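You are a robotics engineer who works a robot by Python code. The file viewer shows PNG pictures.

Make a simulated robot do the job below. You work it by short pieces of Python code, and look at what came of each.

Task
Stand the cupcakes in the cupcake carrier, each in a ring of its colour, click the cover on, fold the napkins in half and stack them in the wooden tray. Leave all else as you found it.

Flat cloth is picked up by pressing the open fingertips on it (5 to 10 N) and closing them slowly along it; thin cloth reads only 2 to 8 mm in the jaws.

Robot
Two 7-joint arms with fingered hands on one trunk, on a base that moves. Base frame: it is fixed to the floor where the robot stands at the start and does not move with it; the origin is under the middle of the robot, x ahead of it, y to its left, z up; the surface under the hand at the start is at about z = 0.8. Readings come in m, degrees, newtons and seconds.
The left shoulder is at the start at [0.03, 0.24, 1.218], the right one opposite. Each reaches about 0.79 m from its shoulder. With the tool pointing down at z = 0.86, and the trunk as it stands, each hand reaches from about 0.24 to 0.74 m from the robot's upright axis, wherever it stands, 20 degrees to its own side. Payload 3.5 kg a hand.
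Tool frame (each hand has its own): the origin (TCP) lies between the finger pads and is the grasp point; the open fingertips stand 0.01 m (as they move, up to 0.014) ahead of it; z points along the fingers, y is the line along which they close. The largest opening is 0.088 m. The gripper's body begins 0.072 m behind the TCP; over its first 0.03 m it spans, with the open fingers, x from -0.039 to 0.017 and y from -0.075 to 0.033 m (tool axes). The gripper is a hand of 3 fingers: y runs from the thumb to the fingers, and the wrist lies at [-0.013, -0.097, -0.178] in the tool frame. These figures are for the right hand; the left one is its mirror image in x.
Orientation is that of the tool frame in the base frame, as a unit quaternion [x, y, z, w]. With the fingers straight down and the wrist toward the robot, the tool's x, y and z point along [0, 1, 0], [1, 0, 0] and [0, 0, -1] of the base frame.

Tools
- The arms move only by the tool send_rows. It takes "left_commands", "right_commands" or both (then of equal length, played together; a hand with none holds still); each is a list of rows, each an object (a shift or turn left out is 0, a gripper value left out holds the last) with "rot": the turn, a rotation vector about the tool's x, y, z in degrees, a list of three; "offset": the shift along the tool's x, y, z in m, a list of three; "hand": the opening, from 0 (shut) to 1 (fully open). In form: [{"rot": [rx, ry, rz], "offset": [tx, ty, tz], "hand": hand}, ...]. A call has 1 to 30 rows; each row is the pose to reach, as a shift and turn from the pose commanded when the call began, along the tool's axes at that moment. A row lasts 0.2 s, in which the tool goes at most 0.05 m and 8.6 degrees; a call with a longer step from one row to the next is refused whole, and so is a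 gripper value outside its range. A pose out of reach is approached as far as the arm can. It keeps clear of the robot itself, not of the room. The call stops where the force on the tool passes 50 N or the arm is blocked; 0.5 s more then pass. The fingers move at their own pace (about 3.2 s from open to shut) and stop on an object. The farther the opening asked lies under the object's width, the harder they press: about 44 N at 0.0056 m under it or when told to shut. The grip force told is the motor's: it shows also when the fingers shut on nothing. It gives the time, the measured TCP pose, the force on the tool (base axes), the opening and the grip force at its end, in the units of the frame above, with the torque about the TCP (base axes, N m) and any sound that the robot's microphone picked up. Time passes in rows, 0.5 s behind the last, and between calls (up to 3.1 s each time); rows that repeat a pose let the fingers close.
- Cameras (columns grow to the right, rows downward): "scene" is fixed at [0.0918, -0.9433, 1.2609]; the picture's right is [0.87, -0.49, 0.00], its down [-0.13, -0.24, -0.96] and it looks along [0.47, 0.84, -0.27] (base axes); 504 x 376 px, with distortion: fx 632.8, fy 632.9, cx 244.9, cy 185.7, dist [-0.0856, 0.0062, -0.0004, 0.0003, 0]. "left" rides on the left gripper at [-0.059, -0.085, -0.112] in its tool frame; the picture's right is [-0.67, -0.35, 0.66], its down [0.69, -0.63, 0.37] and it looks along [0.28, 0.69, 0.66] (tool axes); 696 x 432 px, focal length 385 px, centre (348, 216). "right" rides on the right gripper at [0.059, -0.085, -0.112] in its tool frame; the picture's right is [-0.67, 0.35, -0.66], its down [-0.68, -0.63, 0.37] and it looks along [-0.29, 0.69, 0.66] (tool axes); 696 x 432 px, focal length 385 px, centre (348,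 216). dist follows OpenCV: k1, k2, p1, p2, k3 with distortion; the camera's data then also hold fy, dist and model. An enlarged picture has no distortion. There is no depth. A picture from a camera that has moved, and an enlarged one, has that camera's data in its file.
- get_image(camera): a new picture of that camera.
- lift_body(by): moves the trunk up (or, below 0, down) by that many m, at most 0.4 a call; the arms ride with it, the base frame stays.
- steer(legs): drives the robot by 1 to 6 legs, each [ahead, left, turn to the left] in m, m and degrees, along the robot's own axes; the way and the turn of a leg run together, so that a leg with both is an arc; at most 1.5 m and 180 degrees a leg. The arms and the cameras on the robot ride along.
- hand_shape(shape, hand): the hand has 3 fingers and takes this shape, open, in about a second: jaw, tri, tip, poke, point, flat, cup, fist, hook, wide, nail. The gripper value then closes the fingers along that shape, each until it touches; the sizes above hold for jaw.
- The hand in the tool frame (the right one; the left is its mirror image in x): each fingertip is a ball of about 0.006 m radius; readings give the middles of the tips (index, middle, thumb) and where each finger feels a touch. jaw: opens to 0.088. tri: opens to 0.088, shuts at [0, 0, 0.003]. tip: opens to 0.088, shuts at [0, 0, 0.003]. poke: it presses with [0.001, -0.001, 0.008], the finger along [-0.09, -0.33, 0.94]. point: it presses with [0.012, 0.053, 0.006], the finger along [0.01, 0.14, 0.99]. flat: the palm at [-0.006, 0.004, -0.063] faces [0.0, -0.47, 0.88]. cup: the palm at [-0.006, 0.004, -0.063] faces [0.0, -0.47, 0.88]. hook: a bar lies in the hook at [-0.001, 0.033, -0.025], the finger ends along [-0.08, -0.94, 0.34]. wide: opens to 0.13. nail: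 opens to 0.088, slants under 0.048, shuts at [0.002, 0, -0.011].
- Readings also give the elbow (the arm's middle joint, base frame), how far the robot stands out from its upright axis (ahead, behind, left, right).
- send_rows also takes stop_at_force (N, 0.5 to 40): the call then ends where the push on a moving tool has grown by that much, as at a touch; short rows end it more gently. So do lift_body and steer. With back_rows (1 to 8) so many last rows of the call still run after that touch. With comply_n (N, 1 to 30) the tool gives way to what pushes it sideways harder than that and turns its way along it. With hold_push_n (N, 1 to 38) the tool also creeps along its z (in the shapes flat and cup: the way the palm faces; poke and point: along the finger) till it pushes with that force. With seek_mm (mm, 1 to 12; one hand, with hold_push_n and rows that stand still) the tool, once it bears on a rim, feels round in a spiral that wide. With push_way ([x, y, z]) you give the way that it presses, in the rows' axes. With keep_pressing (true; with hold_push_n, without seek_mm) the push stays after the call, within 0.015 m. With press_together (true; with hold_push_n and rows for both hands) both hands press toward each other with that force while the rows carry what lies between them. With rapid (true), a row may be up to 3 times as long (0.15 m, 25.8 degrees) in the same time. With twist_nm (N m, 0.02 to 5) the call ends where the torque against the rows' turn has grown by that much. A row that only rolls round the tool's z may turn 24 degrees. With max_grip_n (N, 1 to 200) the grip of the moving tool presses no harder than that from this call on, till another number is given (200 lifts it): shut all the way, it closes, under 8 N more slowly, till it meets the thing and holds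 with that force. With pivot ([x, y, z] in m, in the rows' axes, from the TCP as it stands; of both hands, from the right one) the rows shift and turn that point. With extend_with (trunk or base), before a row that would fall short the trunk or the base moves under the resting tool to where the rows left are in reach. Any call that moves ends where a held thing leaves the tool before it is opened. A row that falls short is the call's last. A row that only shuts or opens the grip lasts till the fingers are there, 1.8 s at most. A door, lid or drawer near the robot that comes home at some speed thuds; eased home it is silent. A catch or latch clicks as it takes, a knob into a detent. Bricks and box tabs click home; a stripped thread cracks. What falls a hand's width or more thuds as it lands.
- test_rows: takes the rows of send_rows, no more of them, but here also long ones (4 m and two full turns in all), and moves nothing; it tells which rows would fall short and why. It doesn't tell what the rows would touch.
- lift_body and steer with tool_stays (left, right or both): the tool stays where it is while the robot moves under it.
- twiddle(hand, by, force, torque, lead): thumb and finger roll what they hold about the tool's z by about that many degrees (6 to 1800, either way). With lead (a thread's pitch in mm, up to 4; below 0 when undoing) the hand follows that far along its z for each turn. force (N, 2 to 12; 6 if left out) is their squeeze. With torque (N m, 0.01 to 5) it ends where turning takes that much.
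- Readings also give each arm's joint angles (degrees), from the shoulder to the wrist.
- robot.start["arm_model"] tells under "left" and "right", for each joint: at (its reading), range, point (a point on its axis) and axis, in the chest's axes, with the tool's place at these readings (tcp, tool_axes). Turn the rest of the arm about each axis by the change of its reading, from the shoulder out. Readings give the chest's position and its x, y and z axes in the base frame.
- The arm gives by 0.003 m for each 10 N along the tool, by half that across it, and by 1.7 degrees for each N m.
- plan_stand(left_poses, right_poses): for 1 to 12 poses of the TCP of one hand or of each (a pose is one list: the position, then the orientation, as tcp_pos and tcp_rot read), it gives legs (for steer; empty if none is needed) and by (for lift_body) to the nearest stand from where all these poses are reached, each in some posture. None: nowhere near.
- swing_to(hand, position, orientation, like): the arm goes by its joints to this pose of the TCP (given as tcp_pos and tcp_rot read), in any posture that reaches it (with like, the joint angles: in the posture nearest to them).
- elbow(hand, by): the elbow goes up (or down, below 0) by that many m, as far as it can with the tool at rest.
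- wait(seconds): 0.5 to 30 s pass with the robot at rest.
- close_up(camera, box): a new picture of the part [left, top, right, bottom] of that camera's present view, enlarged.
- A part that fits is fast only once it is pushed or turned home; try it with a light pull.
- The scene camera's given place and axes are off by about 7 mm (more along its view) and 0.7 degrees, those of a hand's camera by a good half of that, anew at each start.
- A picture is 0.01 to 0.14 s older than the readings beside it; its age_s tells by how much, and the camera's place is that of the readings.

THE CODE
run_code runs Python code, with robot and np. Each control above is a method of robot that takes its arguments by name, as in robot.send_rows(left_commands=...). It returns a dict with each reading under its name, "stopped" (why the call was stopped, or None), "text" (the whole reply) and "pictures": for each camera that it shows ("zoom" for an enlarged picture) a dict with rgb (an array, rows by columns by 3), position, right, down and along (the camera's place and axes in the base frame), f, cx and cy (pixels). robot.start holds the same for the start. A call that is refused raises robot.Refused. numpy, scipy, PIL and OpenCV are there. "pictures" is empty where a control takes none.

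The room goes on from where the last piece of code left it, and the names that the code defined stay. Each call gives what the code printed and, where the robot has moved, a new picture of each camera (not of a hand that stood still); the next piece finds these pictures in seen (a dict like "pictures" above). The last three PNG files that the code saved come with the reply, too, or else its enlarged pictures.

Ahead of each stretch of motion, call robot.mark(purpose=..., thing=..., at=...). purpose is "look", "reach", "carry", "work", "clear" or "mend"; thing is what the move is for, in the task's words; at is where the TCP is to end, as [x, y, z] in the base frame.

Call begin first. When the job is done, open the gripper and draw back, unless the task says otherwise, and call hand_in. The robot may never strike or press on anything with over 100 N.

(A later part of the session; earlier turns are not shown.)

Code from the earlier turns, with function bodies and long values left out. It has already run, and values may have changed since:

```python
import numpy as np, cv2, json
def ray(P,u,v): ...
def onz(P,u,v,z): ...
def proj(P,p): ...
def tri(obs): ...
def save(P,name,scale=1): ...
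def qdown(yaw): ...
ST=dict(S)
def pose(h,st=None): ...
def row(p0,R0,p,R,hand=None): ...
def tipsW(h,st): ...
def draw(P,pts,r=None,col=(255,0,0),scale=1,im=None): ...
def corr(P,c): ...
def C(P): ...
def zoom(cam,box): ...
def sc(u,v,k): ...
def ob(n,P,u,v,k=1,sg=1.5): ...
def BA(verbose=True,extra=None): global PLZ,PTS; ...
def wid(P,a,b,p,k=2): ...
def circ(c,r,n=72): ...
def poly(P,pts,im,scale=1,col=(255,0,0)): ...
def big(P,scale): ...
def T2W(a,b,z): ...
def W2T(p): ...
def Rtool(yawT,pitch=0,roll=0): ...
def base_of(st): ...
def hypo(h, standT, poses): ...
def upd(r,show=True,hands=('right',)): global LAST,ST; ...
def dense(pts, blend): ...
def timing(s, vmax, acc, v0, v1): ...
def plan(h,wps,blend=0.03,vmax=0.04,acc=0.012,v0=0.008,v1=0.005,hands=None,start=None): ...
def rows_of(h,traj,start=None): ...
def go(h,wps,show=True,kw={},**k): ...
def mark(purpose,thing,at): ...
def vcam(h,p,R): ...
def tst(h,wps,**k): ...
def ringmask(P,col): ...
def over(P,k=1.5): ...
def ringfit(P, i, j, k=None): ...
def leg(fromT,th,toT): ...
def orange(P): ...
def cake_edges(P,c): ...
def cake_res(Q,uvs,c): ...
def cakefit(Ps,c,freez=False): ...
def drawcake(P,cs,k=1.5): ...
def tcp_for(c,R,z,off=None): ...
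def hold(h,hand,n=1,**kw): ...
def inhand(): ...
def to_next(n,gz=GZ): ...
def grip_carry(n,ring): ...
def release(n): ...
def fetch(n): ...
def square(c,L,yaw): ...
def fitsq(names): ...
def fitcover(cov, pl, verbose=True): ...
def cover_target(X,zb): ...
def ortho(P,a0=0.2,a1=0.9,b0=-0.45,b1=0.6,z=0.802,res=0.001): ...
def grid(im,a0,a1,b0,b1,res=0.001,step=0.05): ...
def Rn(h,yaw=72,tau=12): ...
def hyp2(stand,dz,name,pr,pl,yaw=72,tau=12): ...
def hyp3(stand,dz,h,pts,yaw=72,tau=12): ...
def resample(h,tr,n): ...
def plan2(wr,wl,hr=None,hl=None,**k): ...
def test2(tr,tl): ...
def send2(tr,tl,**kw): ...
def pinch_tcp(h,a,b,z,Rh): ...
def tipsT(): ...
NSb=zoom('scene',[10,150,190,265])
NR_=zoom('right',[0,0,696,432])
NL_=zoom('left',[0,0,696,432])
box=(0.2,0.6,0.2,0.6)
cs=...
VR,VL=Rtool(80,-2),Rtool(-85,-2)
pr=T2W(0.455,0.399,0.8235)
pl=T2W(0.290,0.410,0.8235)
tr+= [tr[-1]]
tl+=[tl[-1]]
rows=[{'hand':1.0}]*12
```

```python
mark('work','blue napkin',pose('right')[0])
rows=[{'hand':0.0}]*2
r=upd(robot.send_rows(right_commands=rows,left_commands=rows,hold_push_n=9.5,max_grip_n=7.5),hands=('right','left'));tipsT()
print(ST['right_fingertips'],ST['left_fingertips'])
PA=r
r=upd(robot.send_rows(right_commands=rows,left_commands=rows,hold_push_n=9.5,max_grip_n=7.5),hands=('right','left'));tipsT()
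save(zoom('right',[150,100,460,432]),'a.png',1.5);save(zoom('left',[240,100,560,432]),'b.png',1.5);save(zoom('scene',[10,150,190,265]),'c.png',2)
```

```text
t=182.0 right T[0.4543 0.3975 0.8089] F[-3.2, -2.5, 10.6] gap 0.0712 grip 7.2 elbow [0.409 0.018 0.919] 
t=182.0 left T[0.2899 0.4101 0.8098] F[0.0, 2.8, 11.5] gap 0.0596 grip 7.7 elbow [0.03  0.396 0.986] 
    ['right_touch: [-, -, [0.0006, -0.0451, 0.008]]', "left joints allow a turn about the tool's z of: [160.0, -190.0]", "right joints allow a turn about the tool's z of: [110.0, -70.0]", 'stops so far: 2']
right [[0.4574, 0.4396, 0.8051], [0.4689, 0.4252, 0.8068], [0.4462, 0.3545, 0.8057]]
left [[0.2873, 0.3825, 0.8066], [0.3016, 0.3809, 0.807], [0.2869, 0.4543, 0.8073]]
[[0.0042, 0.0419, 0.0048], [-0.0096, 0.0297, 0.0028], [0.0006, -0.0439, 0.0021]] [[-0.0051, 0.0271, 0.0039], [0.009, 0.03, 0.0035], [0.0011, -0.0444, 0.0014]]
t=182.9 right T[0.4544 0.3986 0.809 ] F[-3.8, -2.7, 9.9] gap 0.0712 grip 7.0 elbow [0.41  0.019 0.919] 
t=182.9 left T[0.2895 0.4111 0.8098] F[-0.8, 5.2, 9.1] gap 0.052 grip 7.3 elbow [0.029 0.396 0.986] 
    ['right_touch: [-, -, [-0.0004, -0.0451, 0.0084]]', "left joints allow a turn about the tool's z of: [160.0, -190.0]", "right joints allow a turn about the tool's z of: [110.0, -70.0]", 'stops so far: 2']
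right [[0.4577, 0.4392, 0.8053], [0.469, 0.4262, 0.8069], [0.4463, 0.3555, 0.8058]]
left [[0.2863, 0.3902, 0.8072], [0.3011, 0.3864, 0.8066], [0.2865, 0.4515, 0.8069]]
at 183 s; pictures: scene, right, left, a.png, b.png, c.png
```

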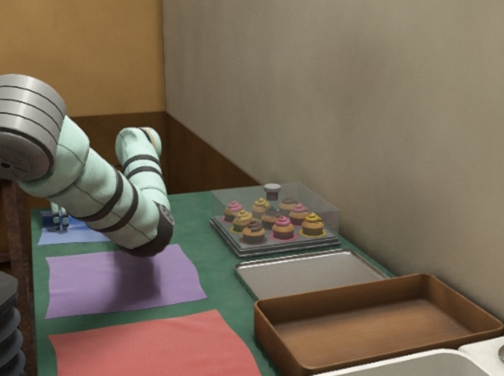

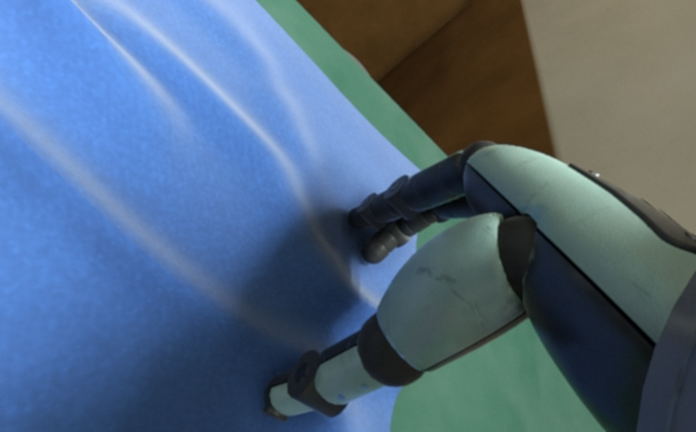

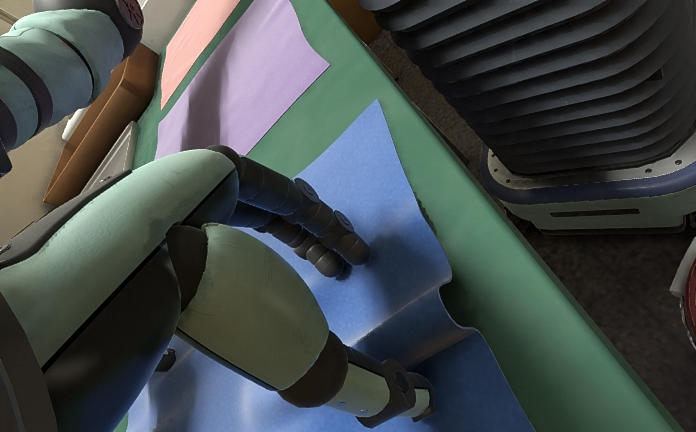

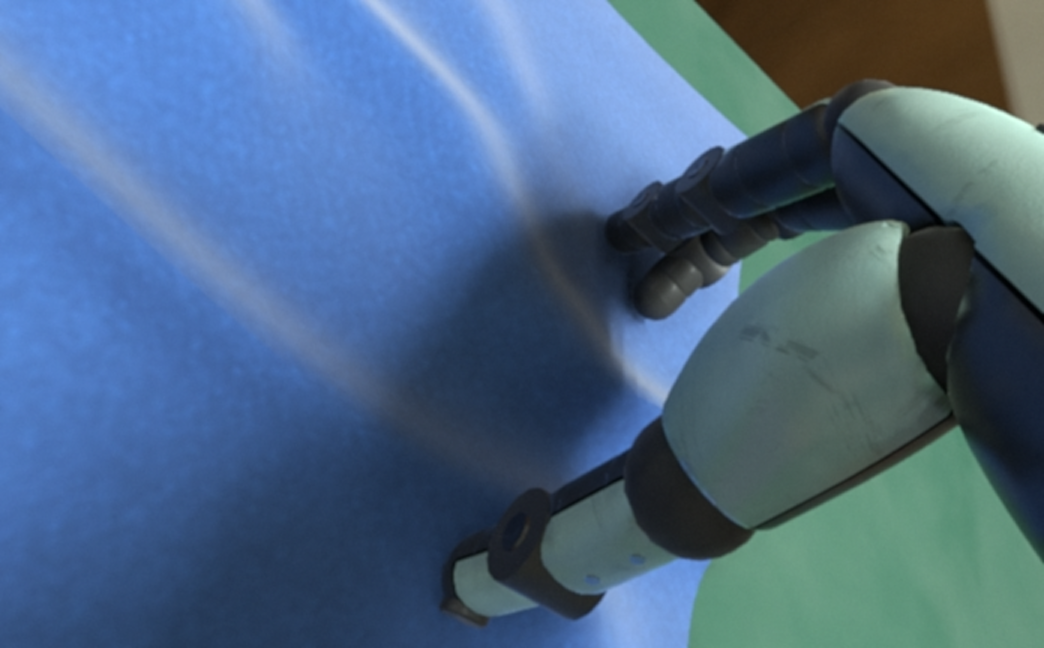

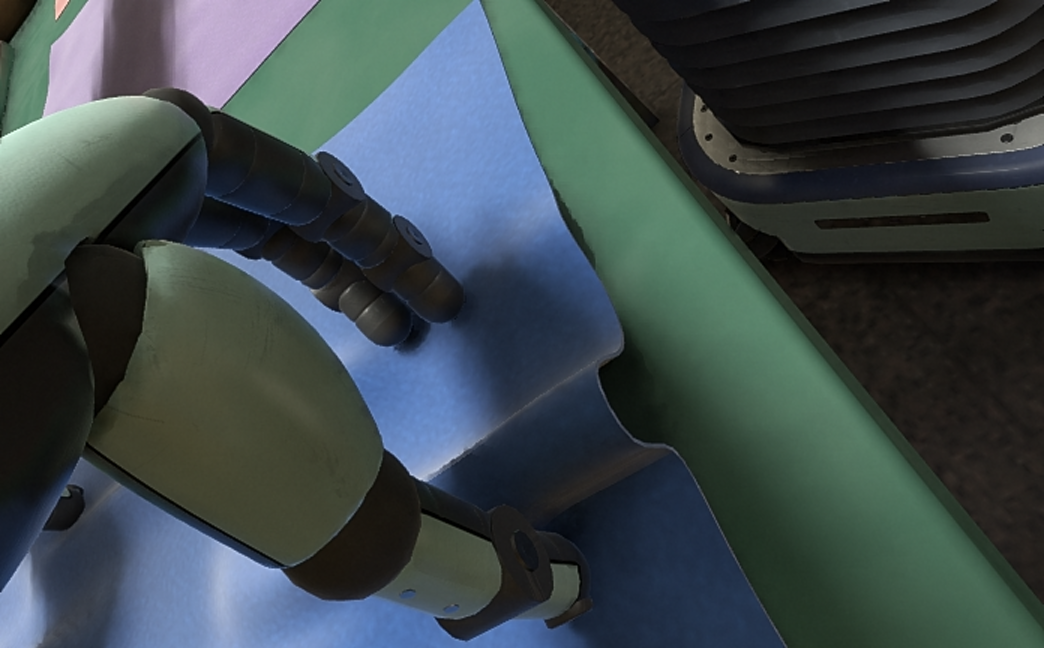

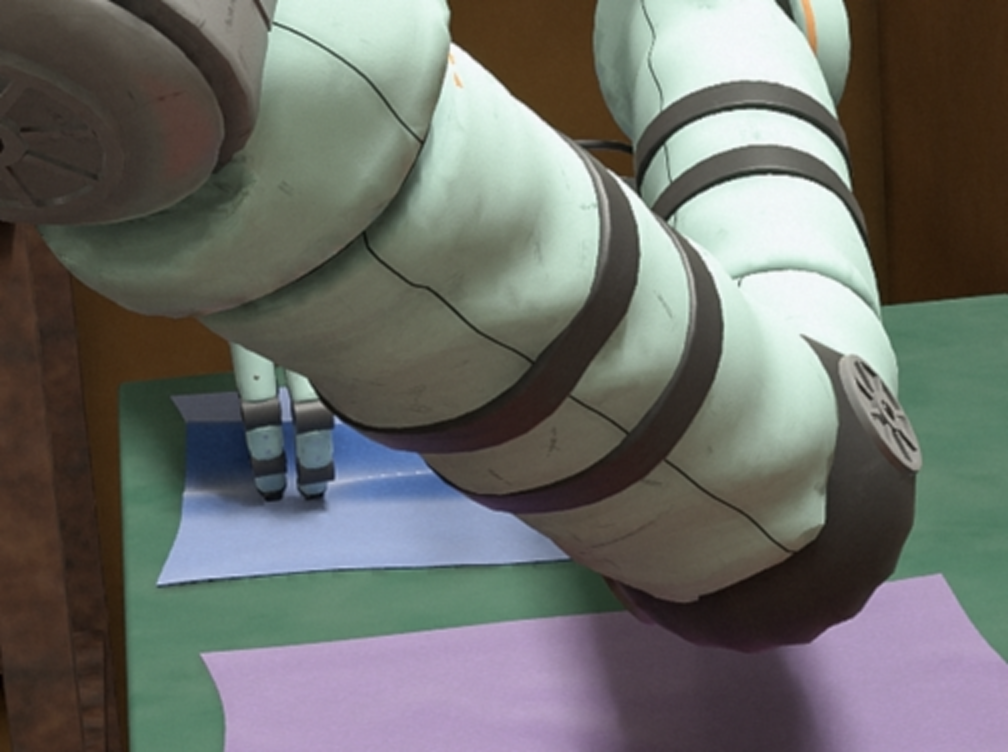

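```python
rows=[{'hand':0.0}]*3
r=upd(robot.send_rows(right_commands=rows,left_commands=rows,hold_push_n=7,max_grip_n=12),hands=('right','left'));tipsT()
print(ST['right_fingertips'],ST['left_fingertips'])
save(zoom('right',[150,100,460,432]),'a.png',1.5);save(zoom('left',[240,100,560,432]),'b.png',1.5);save(zoom('scene',[10,150,190,265]),'c.png',2)
```

```text
t=184.0 right T[0.4547 0.3973 0.8106] F[-4.1, -3.8, 8.8] gap 0.0568 grip 12.3 elbow [0.41  0.018 0.919] 
t=184.0 left T[0.2903 0.409  0.8084] F[-0.6, 1.3, 0.9] gap 0.0216 grip 12.4 elbow [0.03  0.396 0.985] 
    ["left joints allow a turn about the tool's z of: [160.0, -190.0]", "right joints allow a turn about the tool's z of: [110.0, -70.0]", 'stops so far: 2']
right [[0.4567, 0.4296, 0.8062], [0.4678, 0.4199, 0.8094], [0.4491, 0.3657, 0.8067]]
left [[0.2858, 0.4039, 0.8085], [0.3006, 0.398, 0.8078], [0.2886, 0.4205, 0.8081]]
[[0.0036, 0.032, 0.0051], [-0.009, 0.0245, 0.0017], [0.0, -0.0322, 0.0032]] [[-0.0049, 0.0047, 0.0001], [0.0093, 0.0119, 0.001], [-0.0007, -0.0116, -0.0001]]
at 185 s; pictures: scene, right, left, a.png, b.png, c.png
```

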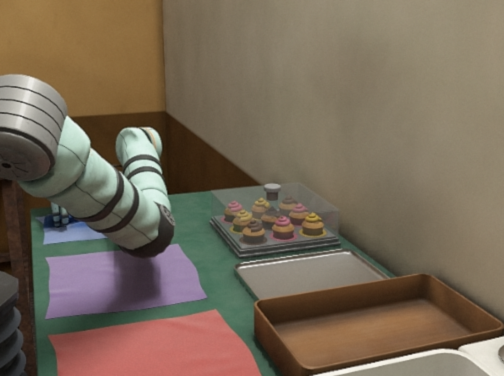

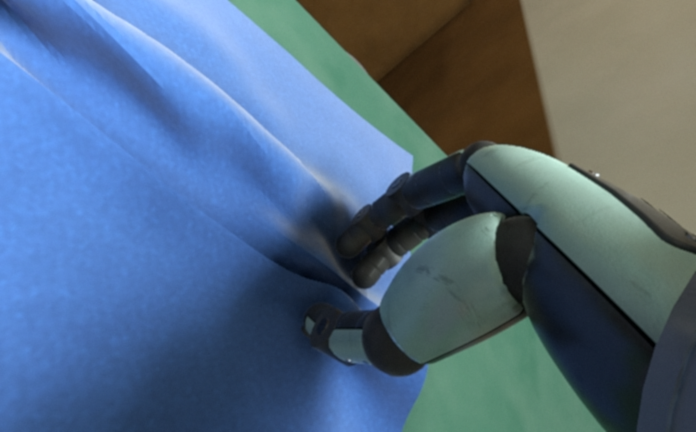

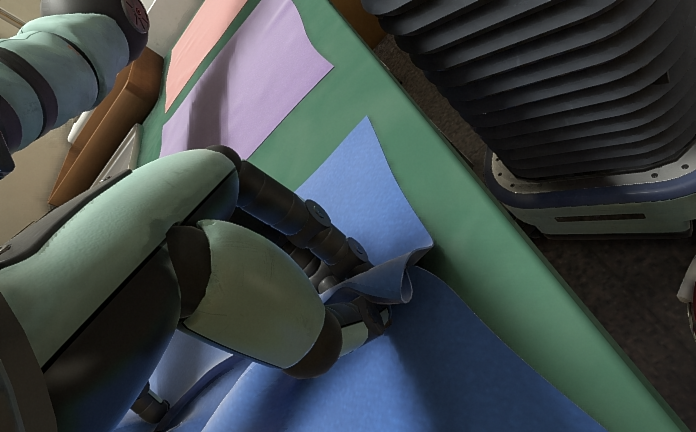

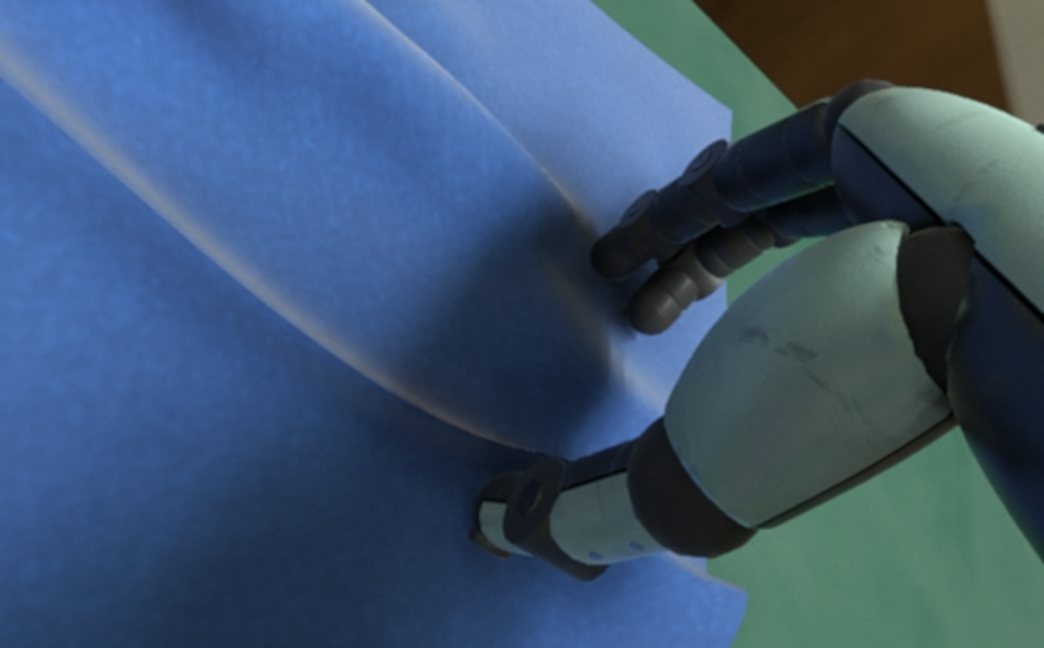

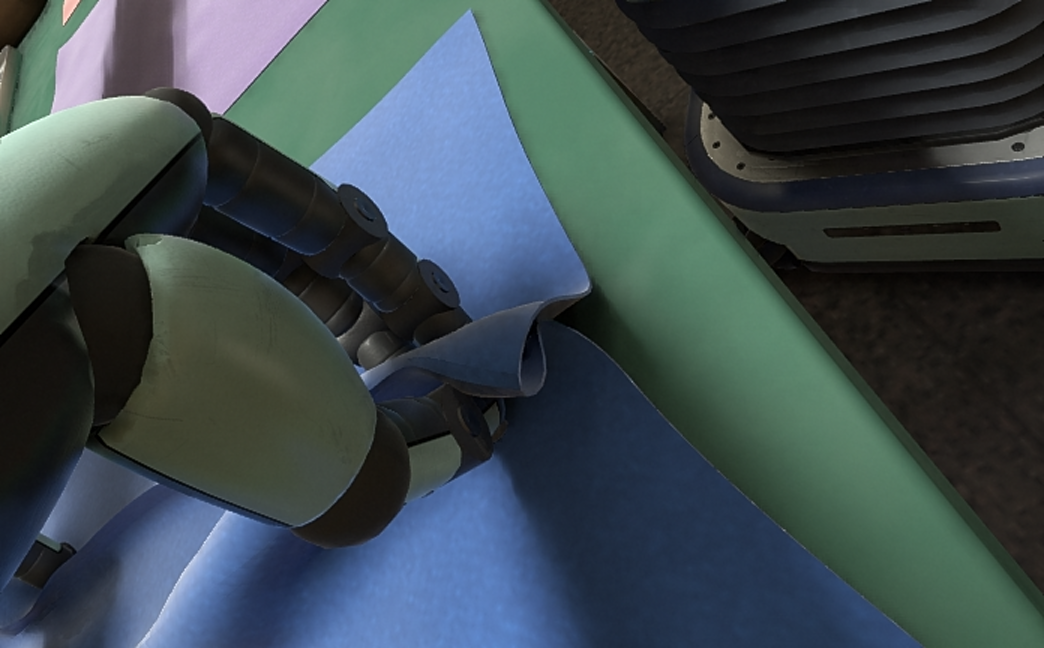

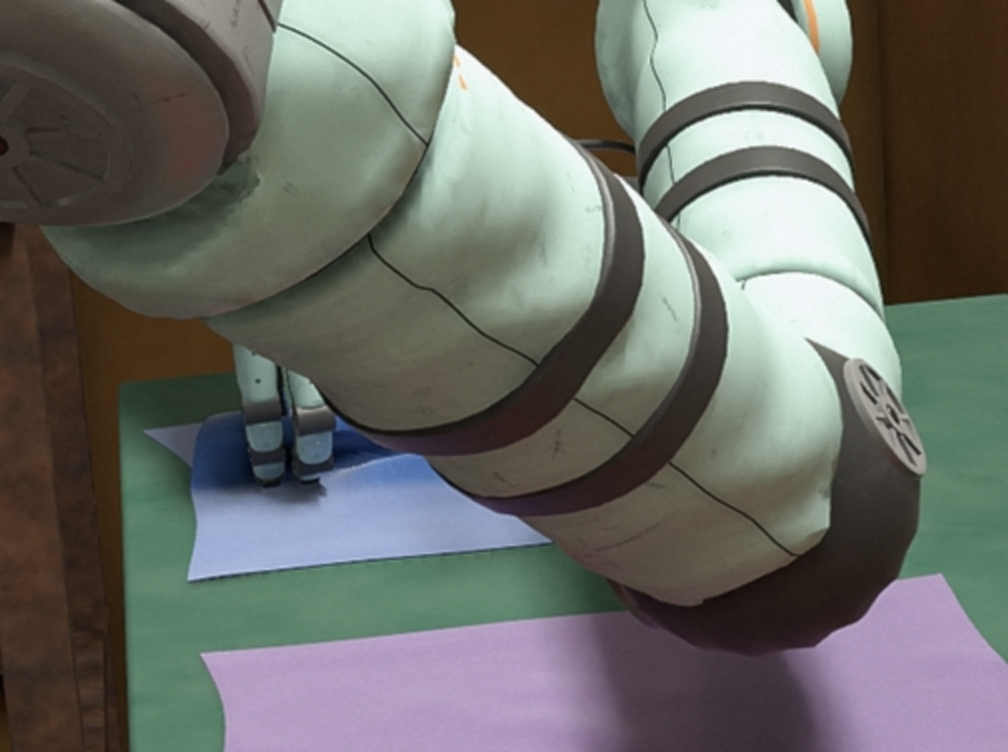

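```python
rows=[{'hand':0.0}]*6
r=upd(robot.send_rows(right_commands=rows,hold_push_n=5,max_grip_n=15),hands=('right','left'));tipsT()
print(ST['right_fingertips'],ST['left_fingertips'])
save(zoom('right',[150,100,460,432]),'a.png',1.5);save(zoom('left',[240,100,560,432]),'b.png',1.5)
```

```text
t=187.6 right T[0.4549 0.4    0.8101] F[-0.4, 1.1, 5.4] gap 0.0048 grip 14.8 elbow [0.409 0.017 0.919] 
t=187.6 left T[0.2903 0.4095 0.8098] F[0.3, 1.0, 6.4] gap 0.0 grip 11.7 elbow [0.029 0.396 0.986] 
    ['left_touch: [-, -, [-0.0017, -0.0124, 0.0089]]', "right joints allow a turn about the tool's z of: [110.0, -70.0]", 'stops so far: 2']
right [[0.4517, 0.4099, 0.808], [0.4637, 0.402, 0.8064], [0.4526, 0.3982, 0.8098]]
left [[0.2855, 0.4089, 0.8065], [0.2997, 0.4083, 0.8061], [0.2909, 0.4202, 0.8075]]
[[0.0048, 0.0091, 0.0024], [-0.0084, 0.0034, 0.0038], [0.0019, -0.0022, 0.0002]] [[-0.0048, 0.0001, 0.0033], [0.0093, 0.0019, 0.0038], [0.0016, -0.0106, 0.002]]
at 188 s; pictures: scene, right, left, a.png, b.png
```

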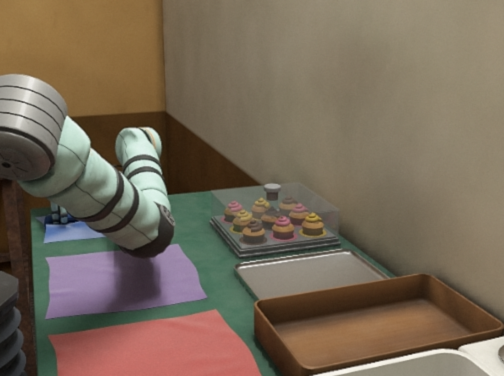

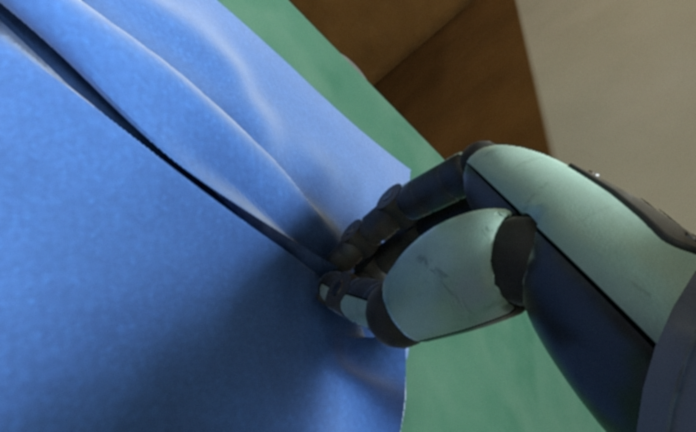

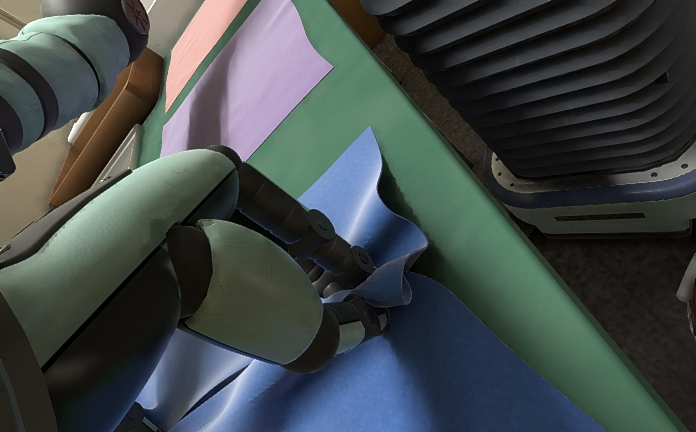

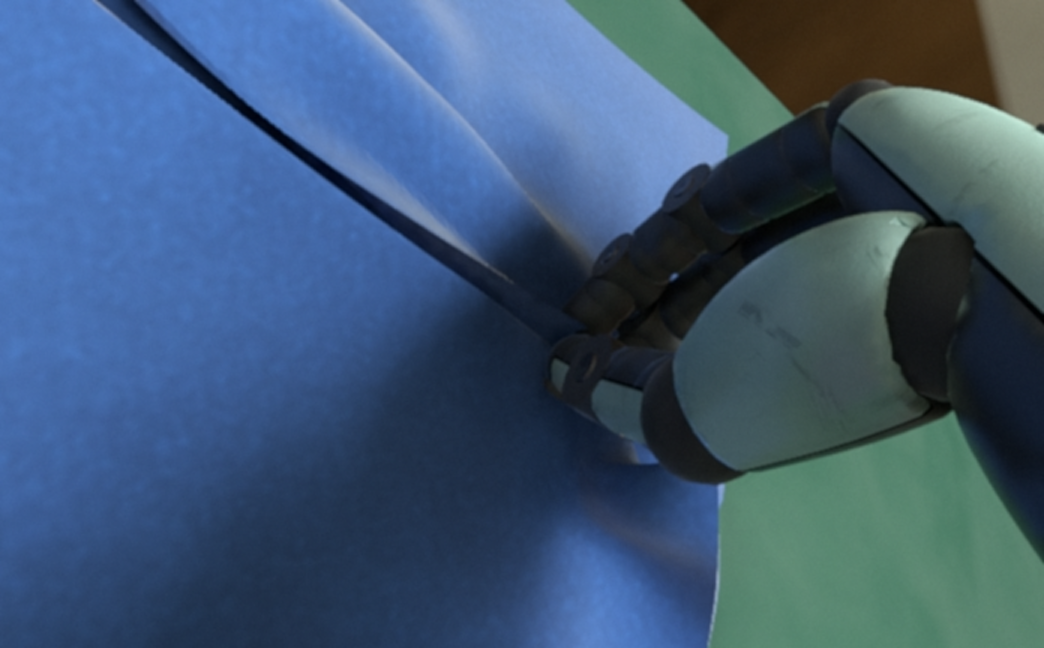

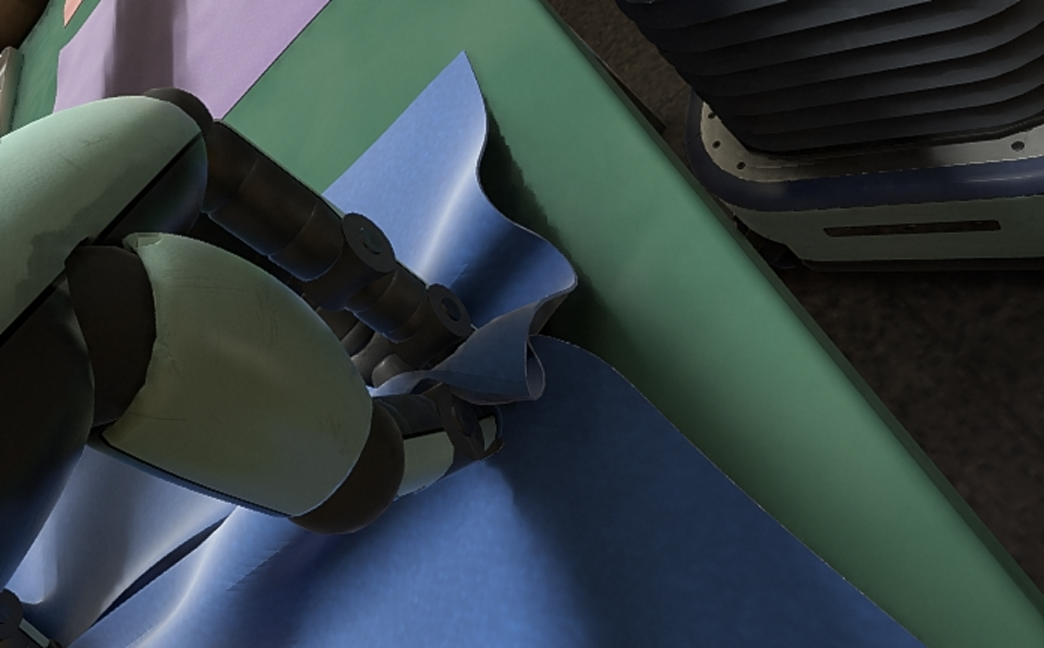

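```python
PZ0=zoom('right',[0,0,696,432]);print('FL',W2T(onz(C(PZ0),410,168,0.802)))
pR,RcR=pose('right');pL,RcL=pose('left')
mark('work','blue napkin',pR+[0,0,0.14])
tr,tl=plan2([(pR+[0,0,0.05],RcR)],[(pL+[0,0,0.05],RcL)],vmax=0.01,v0=0.004,acc=0.003)
r=send2(tr,tl);print(ST['right_fingertips'],ST['left_fingertips'])
save(zoom('right',[0,0,696,432]),'a.png',1.5);save(zoom('left',[240,100,560,432]),'b.png',1.5);save(zoom('scene',[10,150,190,265]),'c.png',2)
```

```text
FL [0.4914 0.514  0.802 ]
t=189.4 right T[0.4555 0.3999 0.8576] F[-1.5, 0.1, -0.9] gap 0.0044 grip 15.1 elbow [0.419 0.026 0.933] 
t=189.4 left T[0.29   0.4102 0.8572] F[0.2, -0.4, -0.5] gap 0.0 grip 11.9 elbow [0.023 0.411 1.006] 
    ["left joints allow a turn about the tool's z of: [40.0, -170.0]", "right joints allow a turn about the tool's z of: [110.0, -70.0]", 'stops so far: 2']
[[0.0048, 0.0091, 0.0024], [-0.008, 0.0018, 0.0042], [0.0021, -0.0031, -0.0003]] [[-0.0046, -0.0001, 0.002], [0.0097, 0.0014, 0.0035], [0.0013, -0.0094, 0.0012]]
at 189 s; pictures: scene, right, left, a.png, b.png, c.png
```

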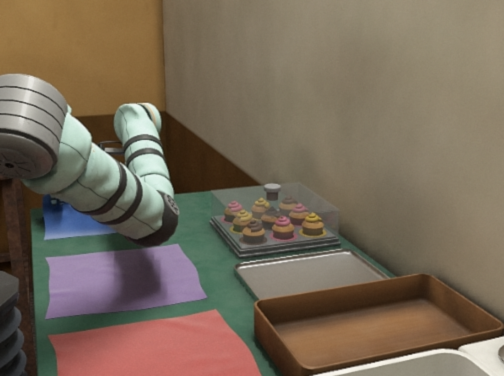

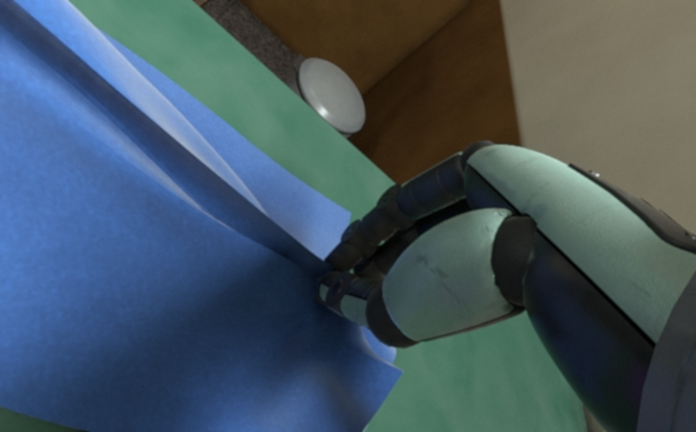

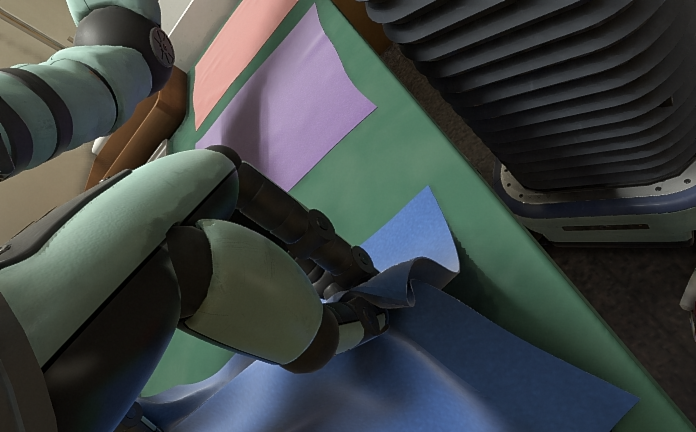

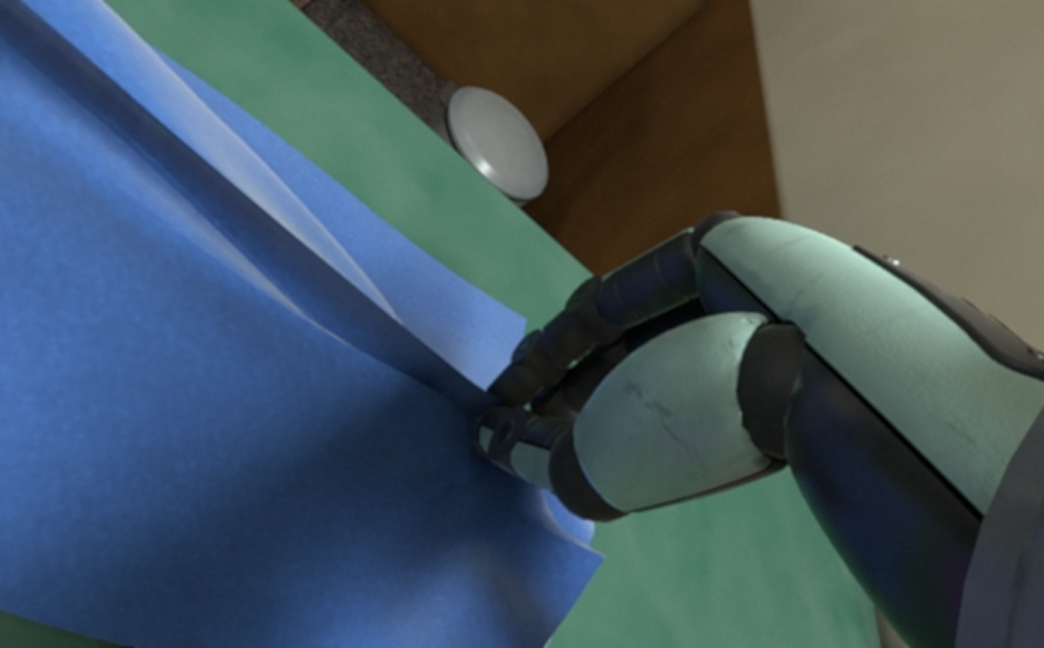

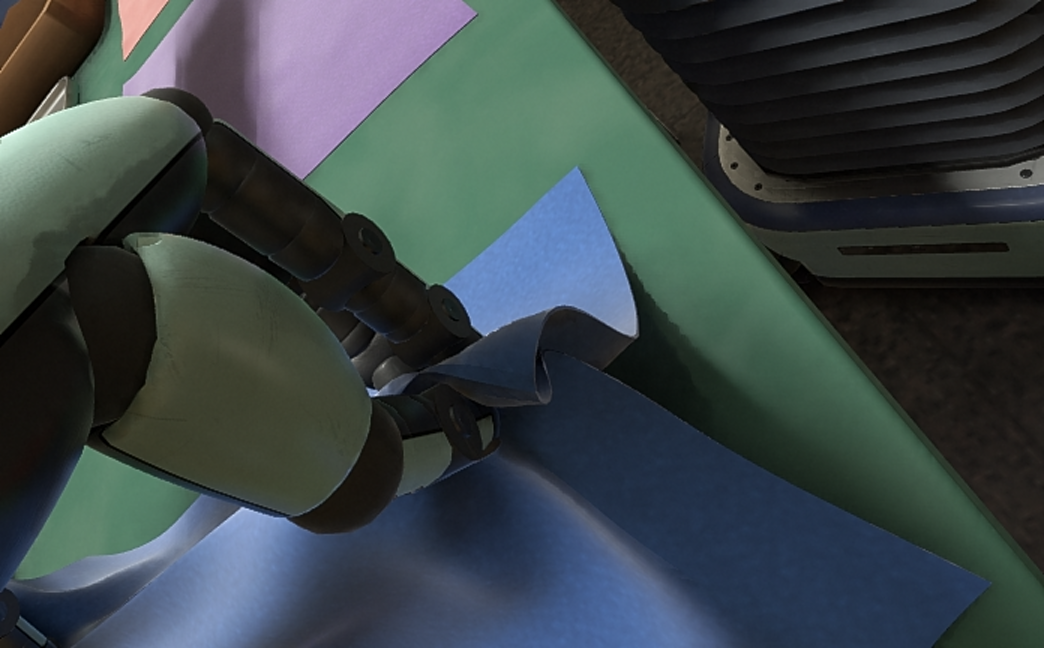

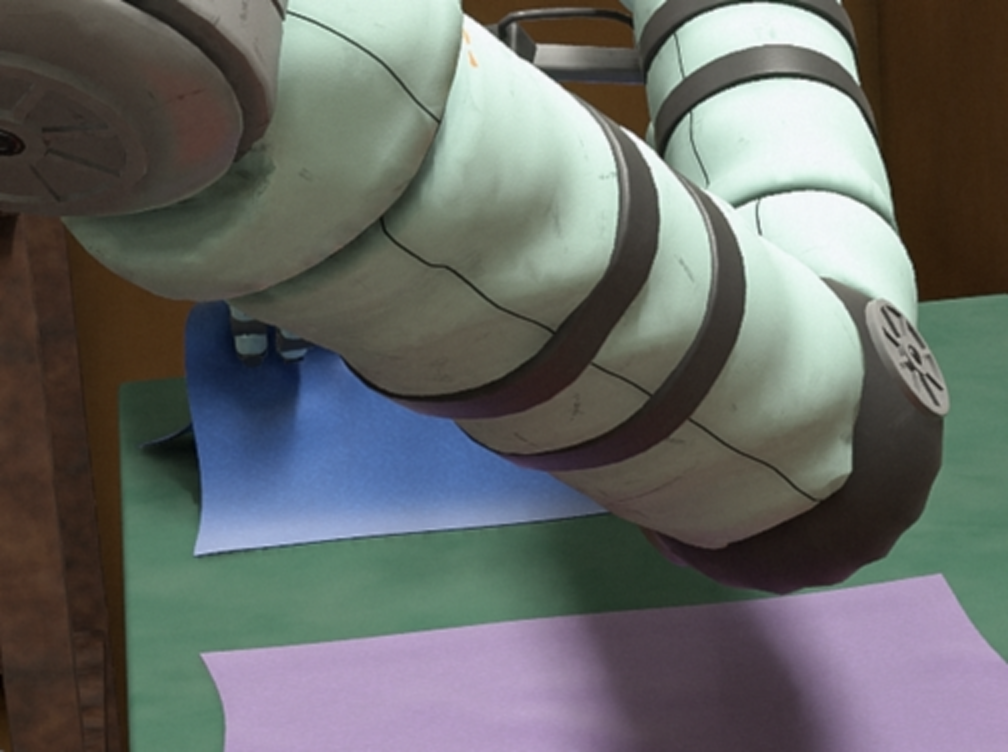

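```python
Pr=zoom('right',[0,0,696,432]);Pl=zoom('left',[0,0,696,432]);Ps=zoom('scene',[10,150,190,265])
box=(0.2,0.6,0.2,0.6)
save(np.hstack([grid(ortho(P,*box),*box) for P in (Ps,Pr,Pl)]),'a.png',1.2)
for n,P,u,v,k in (('FL',Pr,350,211,1),('Ledge',Pr,110,42,1),('Redge',Pr,0,408,1),('Redge',Pr,88,431,1),('NR',Pl,429,185,1),('NL',Pl,640,401,1),('NRs',Ps,195,554,2),('Rs',Ps,605,515,2)):print(n,W2T(onz(C(P),*sc(u,v,k),0.802)))
```

```text
FL [0.487  0.4966 0.802 ]
Ledge [0.3246 0.4829 0.802 ]
Redge [0.3855 0.3325 0.802 ]
Redge [0.4113 0.3342 0.802 ]
NR [0.2565 0.34   0.802 ]
NL [0.2388 0.4725 0.802 ]
NRs [0.2567 0.3353 0.802 ]
Rs [0.4022 0.327  0.802 ]
at 189 s; pictures: a.png
```

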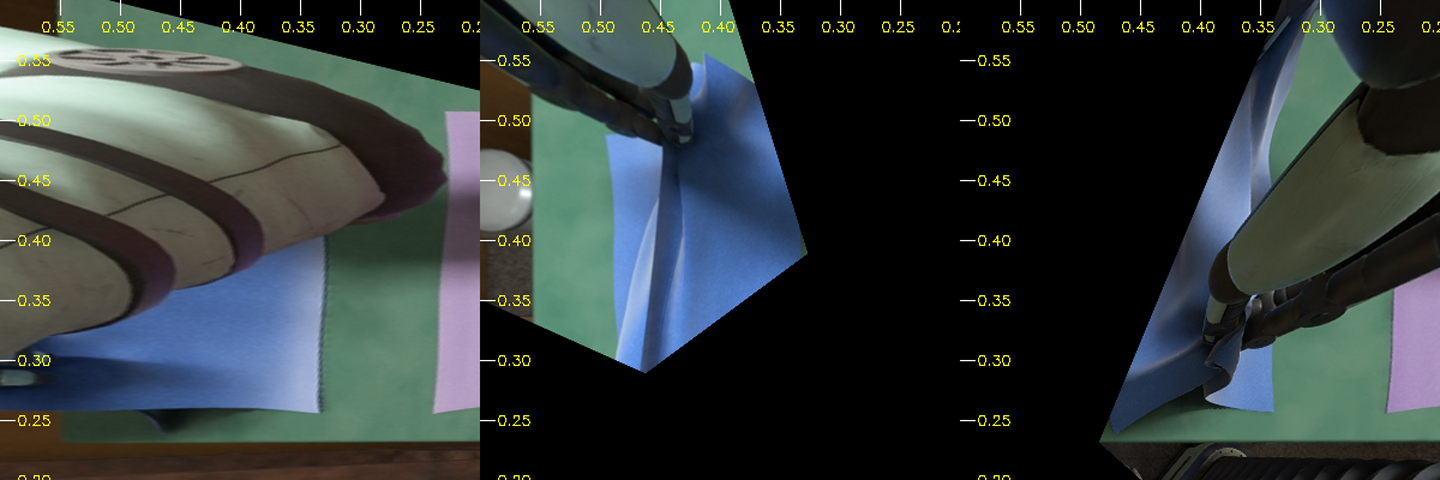

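```python
pR,RcR=pose('right');pL,RcL=pose('left')
TR_,TL_=Rn('right',76,11),Rn('left',80,11)
wr=[(T2W(0.455,0.398,0.92),RcR),(T2W(0.455,0.37,1.0),TR_)];wl=[(T2W(0.29,0.408,0.915),RcL),(T2W(0.29,0.372,0.985),TL_)]
tr,tl=plan2(wr,wl,vmax=0.018,v0=0.005,acc=0.004);t=test2(tr,tl);print(t);assert 'every row' in t[1][0]
r=send2(tr,tl);print(ST['right_fingertips'],ST['left_fingertips'])
save(NL_['rgb'][:200,100:420],'a.png',3);save(zoom('left',[0,0,696,432]),'b.png',1.5);save(zoom('scene',[0,80,220,265]),'c.png',2)
```

```text
(12, ['every row is in reach'])
t=192.2 right T[0.4546 0.3697 1.0003] F[-2.2, 0.8, -0.6] gap 0.0044 grip 14.6 elbow [0.442 0.056 0.992] 
t=192.2 left T[0.2898 0.3717 0.9853] F[0.5, 0.1, 0.4] gap 0.0 grip 11.3 elbow [-0.007  0.44   1.035] 
    ["left joints allow a turn about the tool's z of: [30.0, -160.0]", "right joints allow a turn about the tool's z of: [90.0, -100.0]", 'stops so far: 2']
[[0.0048, 0.0091, 0.0024], [-0.008, 0.0018, 0.0042], [0.0021, -0.0031, -0.0003]] [[-0.0046, -0.0001, 0.002], [0.0097, 0.0014, 0.0035], [0.0013, -0.0094, 0.0012]]
at 193 s; pictures: scene, right, left, a.png, b.png, c.png
```

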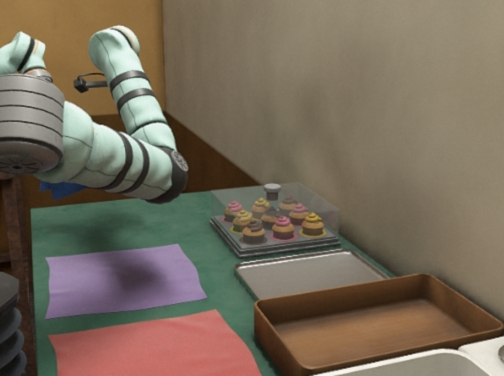

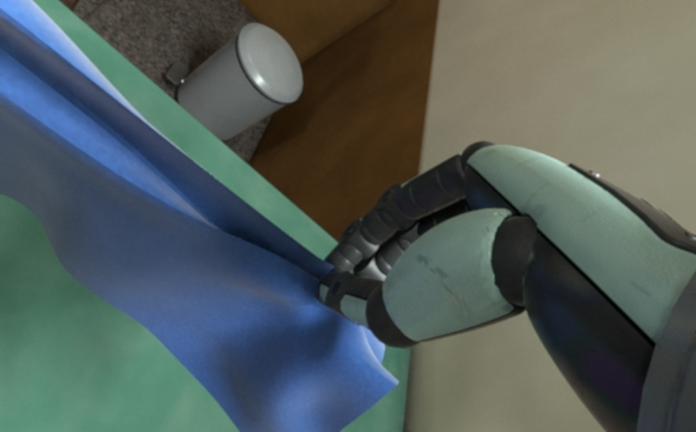

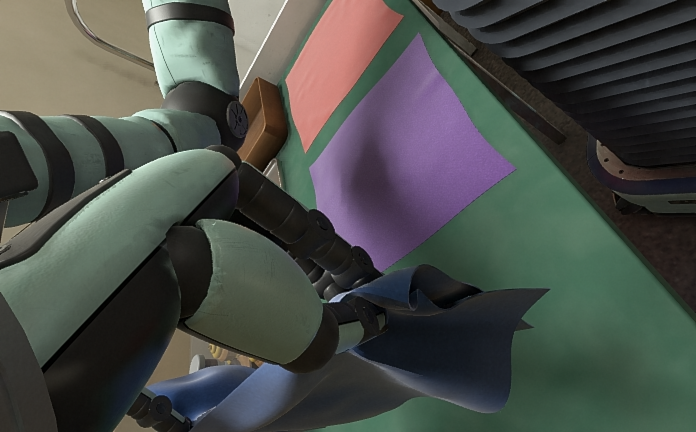

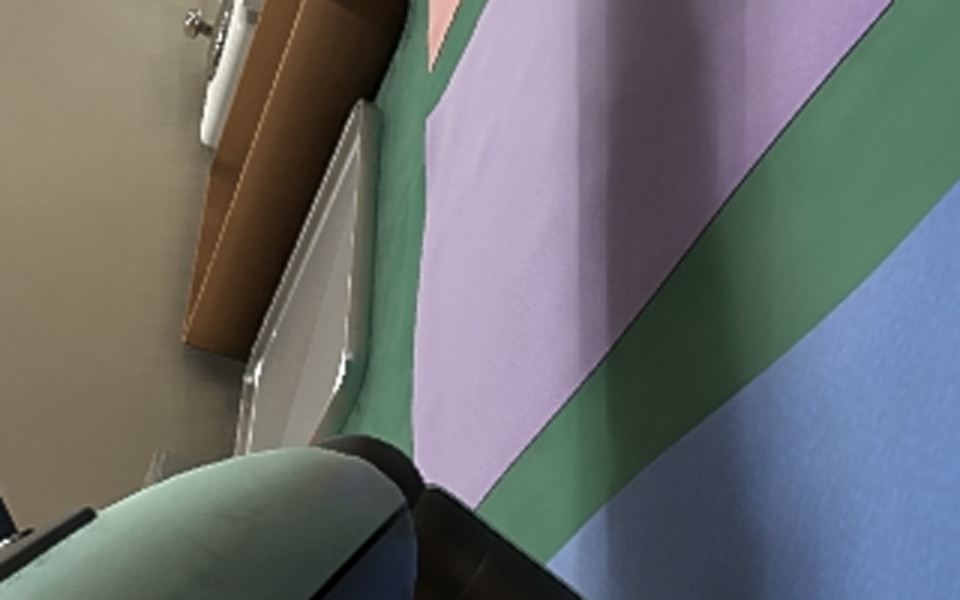

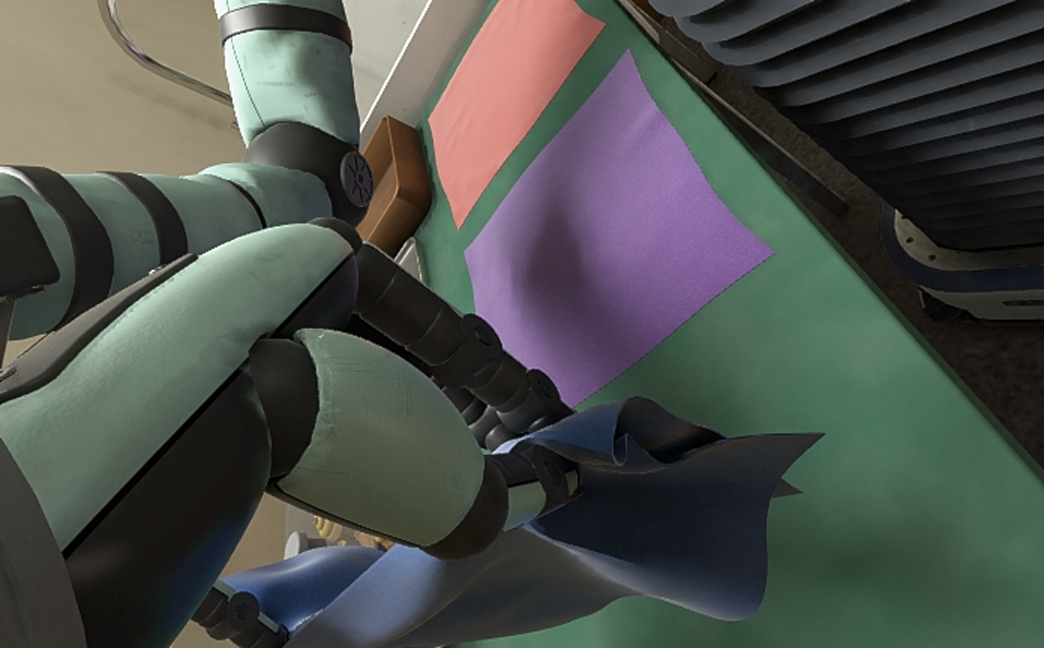

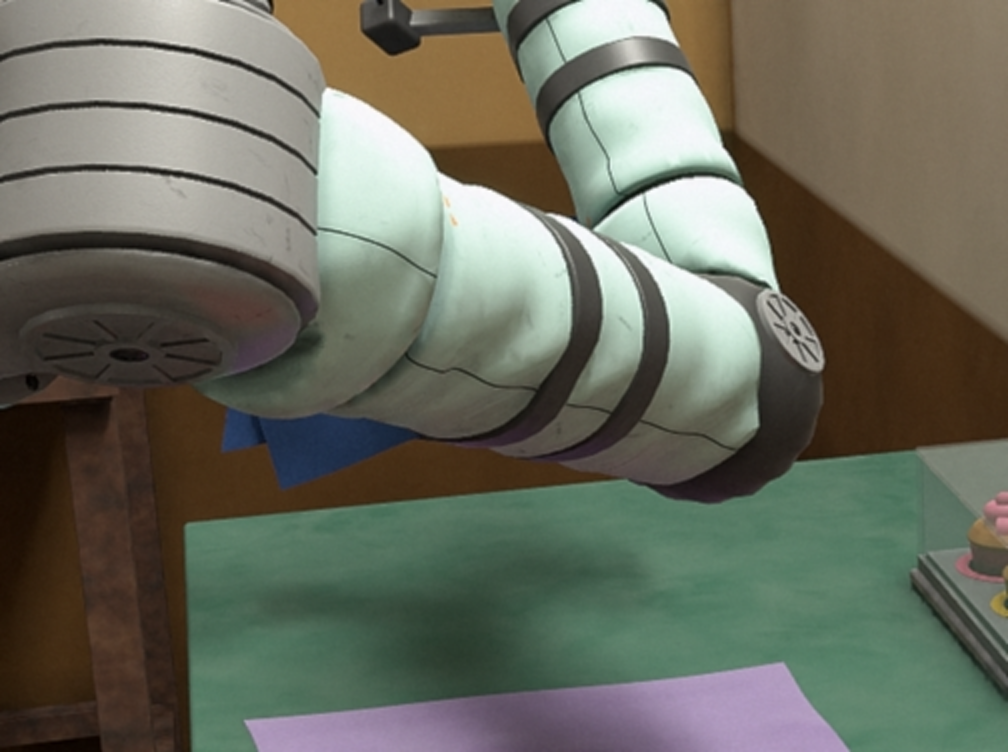

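```python
LV=zoom('left',[0,0,696,432]);Q=C(LV);print(W2T(Q['position']))
print('leg foot',W2T(onz(Q,*sc(843,208,1.5),0)))
for u,v in ((105,2),(125,45),(170,75),(230,100)):
    o,d=ray(Q,*sc(u,v,1.5));o=W2T(o);d=W2T(d);print([(o+d*(b-o[1])/d[1]).round(2).tolist() for b in(-0.5,-0.6,-0.7)])
print('red',[W2T(onz(Q,*sc(u,v,1.5),0.802)).round(3).tolist() for u,v in ((605,23),(459,230),(428,120),(465,55),(497,2))])
print('sink foot',[W2T(onz(Q,*sc(u,v,1.5),0.801)).round(3).tolist() for u,v in ((422,115),(490,10))])
U=zoom('left',[400,0,696,230]);save(np.clip(U['rgb']/255.,0,1)**0.5*255,'a.png',1.5)
U2=zoom('left',[40,0,340,160]);save(U2,'b.png',1.5)
```

```text
[0.197  0.4454 1.0822]
leg foot [ 0.275  -0.3049  0.    ]
[[0.65, -0.5, 1.19], [0.7, -0.6, 1.2], [0.75, -0.7, 1.21]]
[[0.7, -0.5, 1.16], [0.75, -0.6, 1.17], [0.8, -0.7, 1.17]]
[[0.71, -0.5, 1.1], [0.77, -0.6, 1.1], [0.82, -0.7, 1.1]]
[[0.71, -0.5, 1.02], [0.76, -0.6, 1.01], [0.82, -0.7, 1.0]]
red [[0.25, -0.06, 0.802], [0.5, -0.053, 0.802], [0.506, -0.302, 0.802], [0.407, -0.31, 0.802], [0.332, -0.309, 0.802]]
sink foot [[0.517, -0.335, 0.801], [0.346, -0.318, 0.801]]
at 193 s; pictures: a.png, b.png
```

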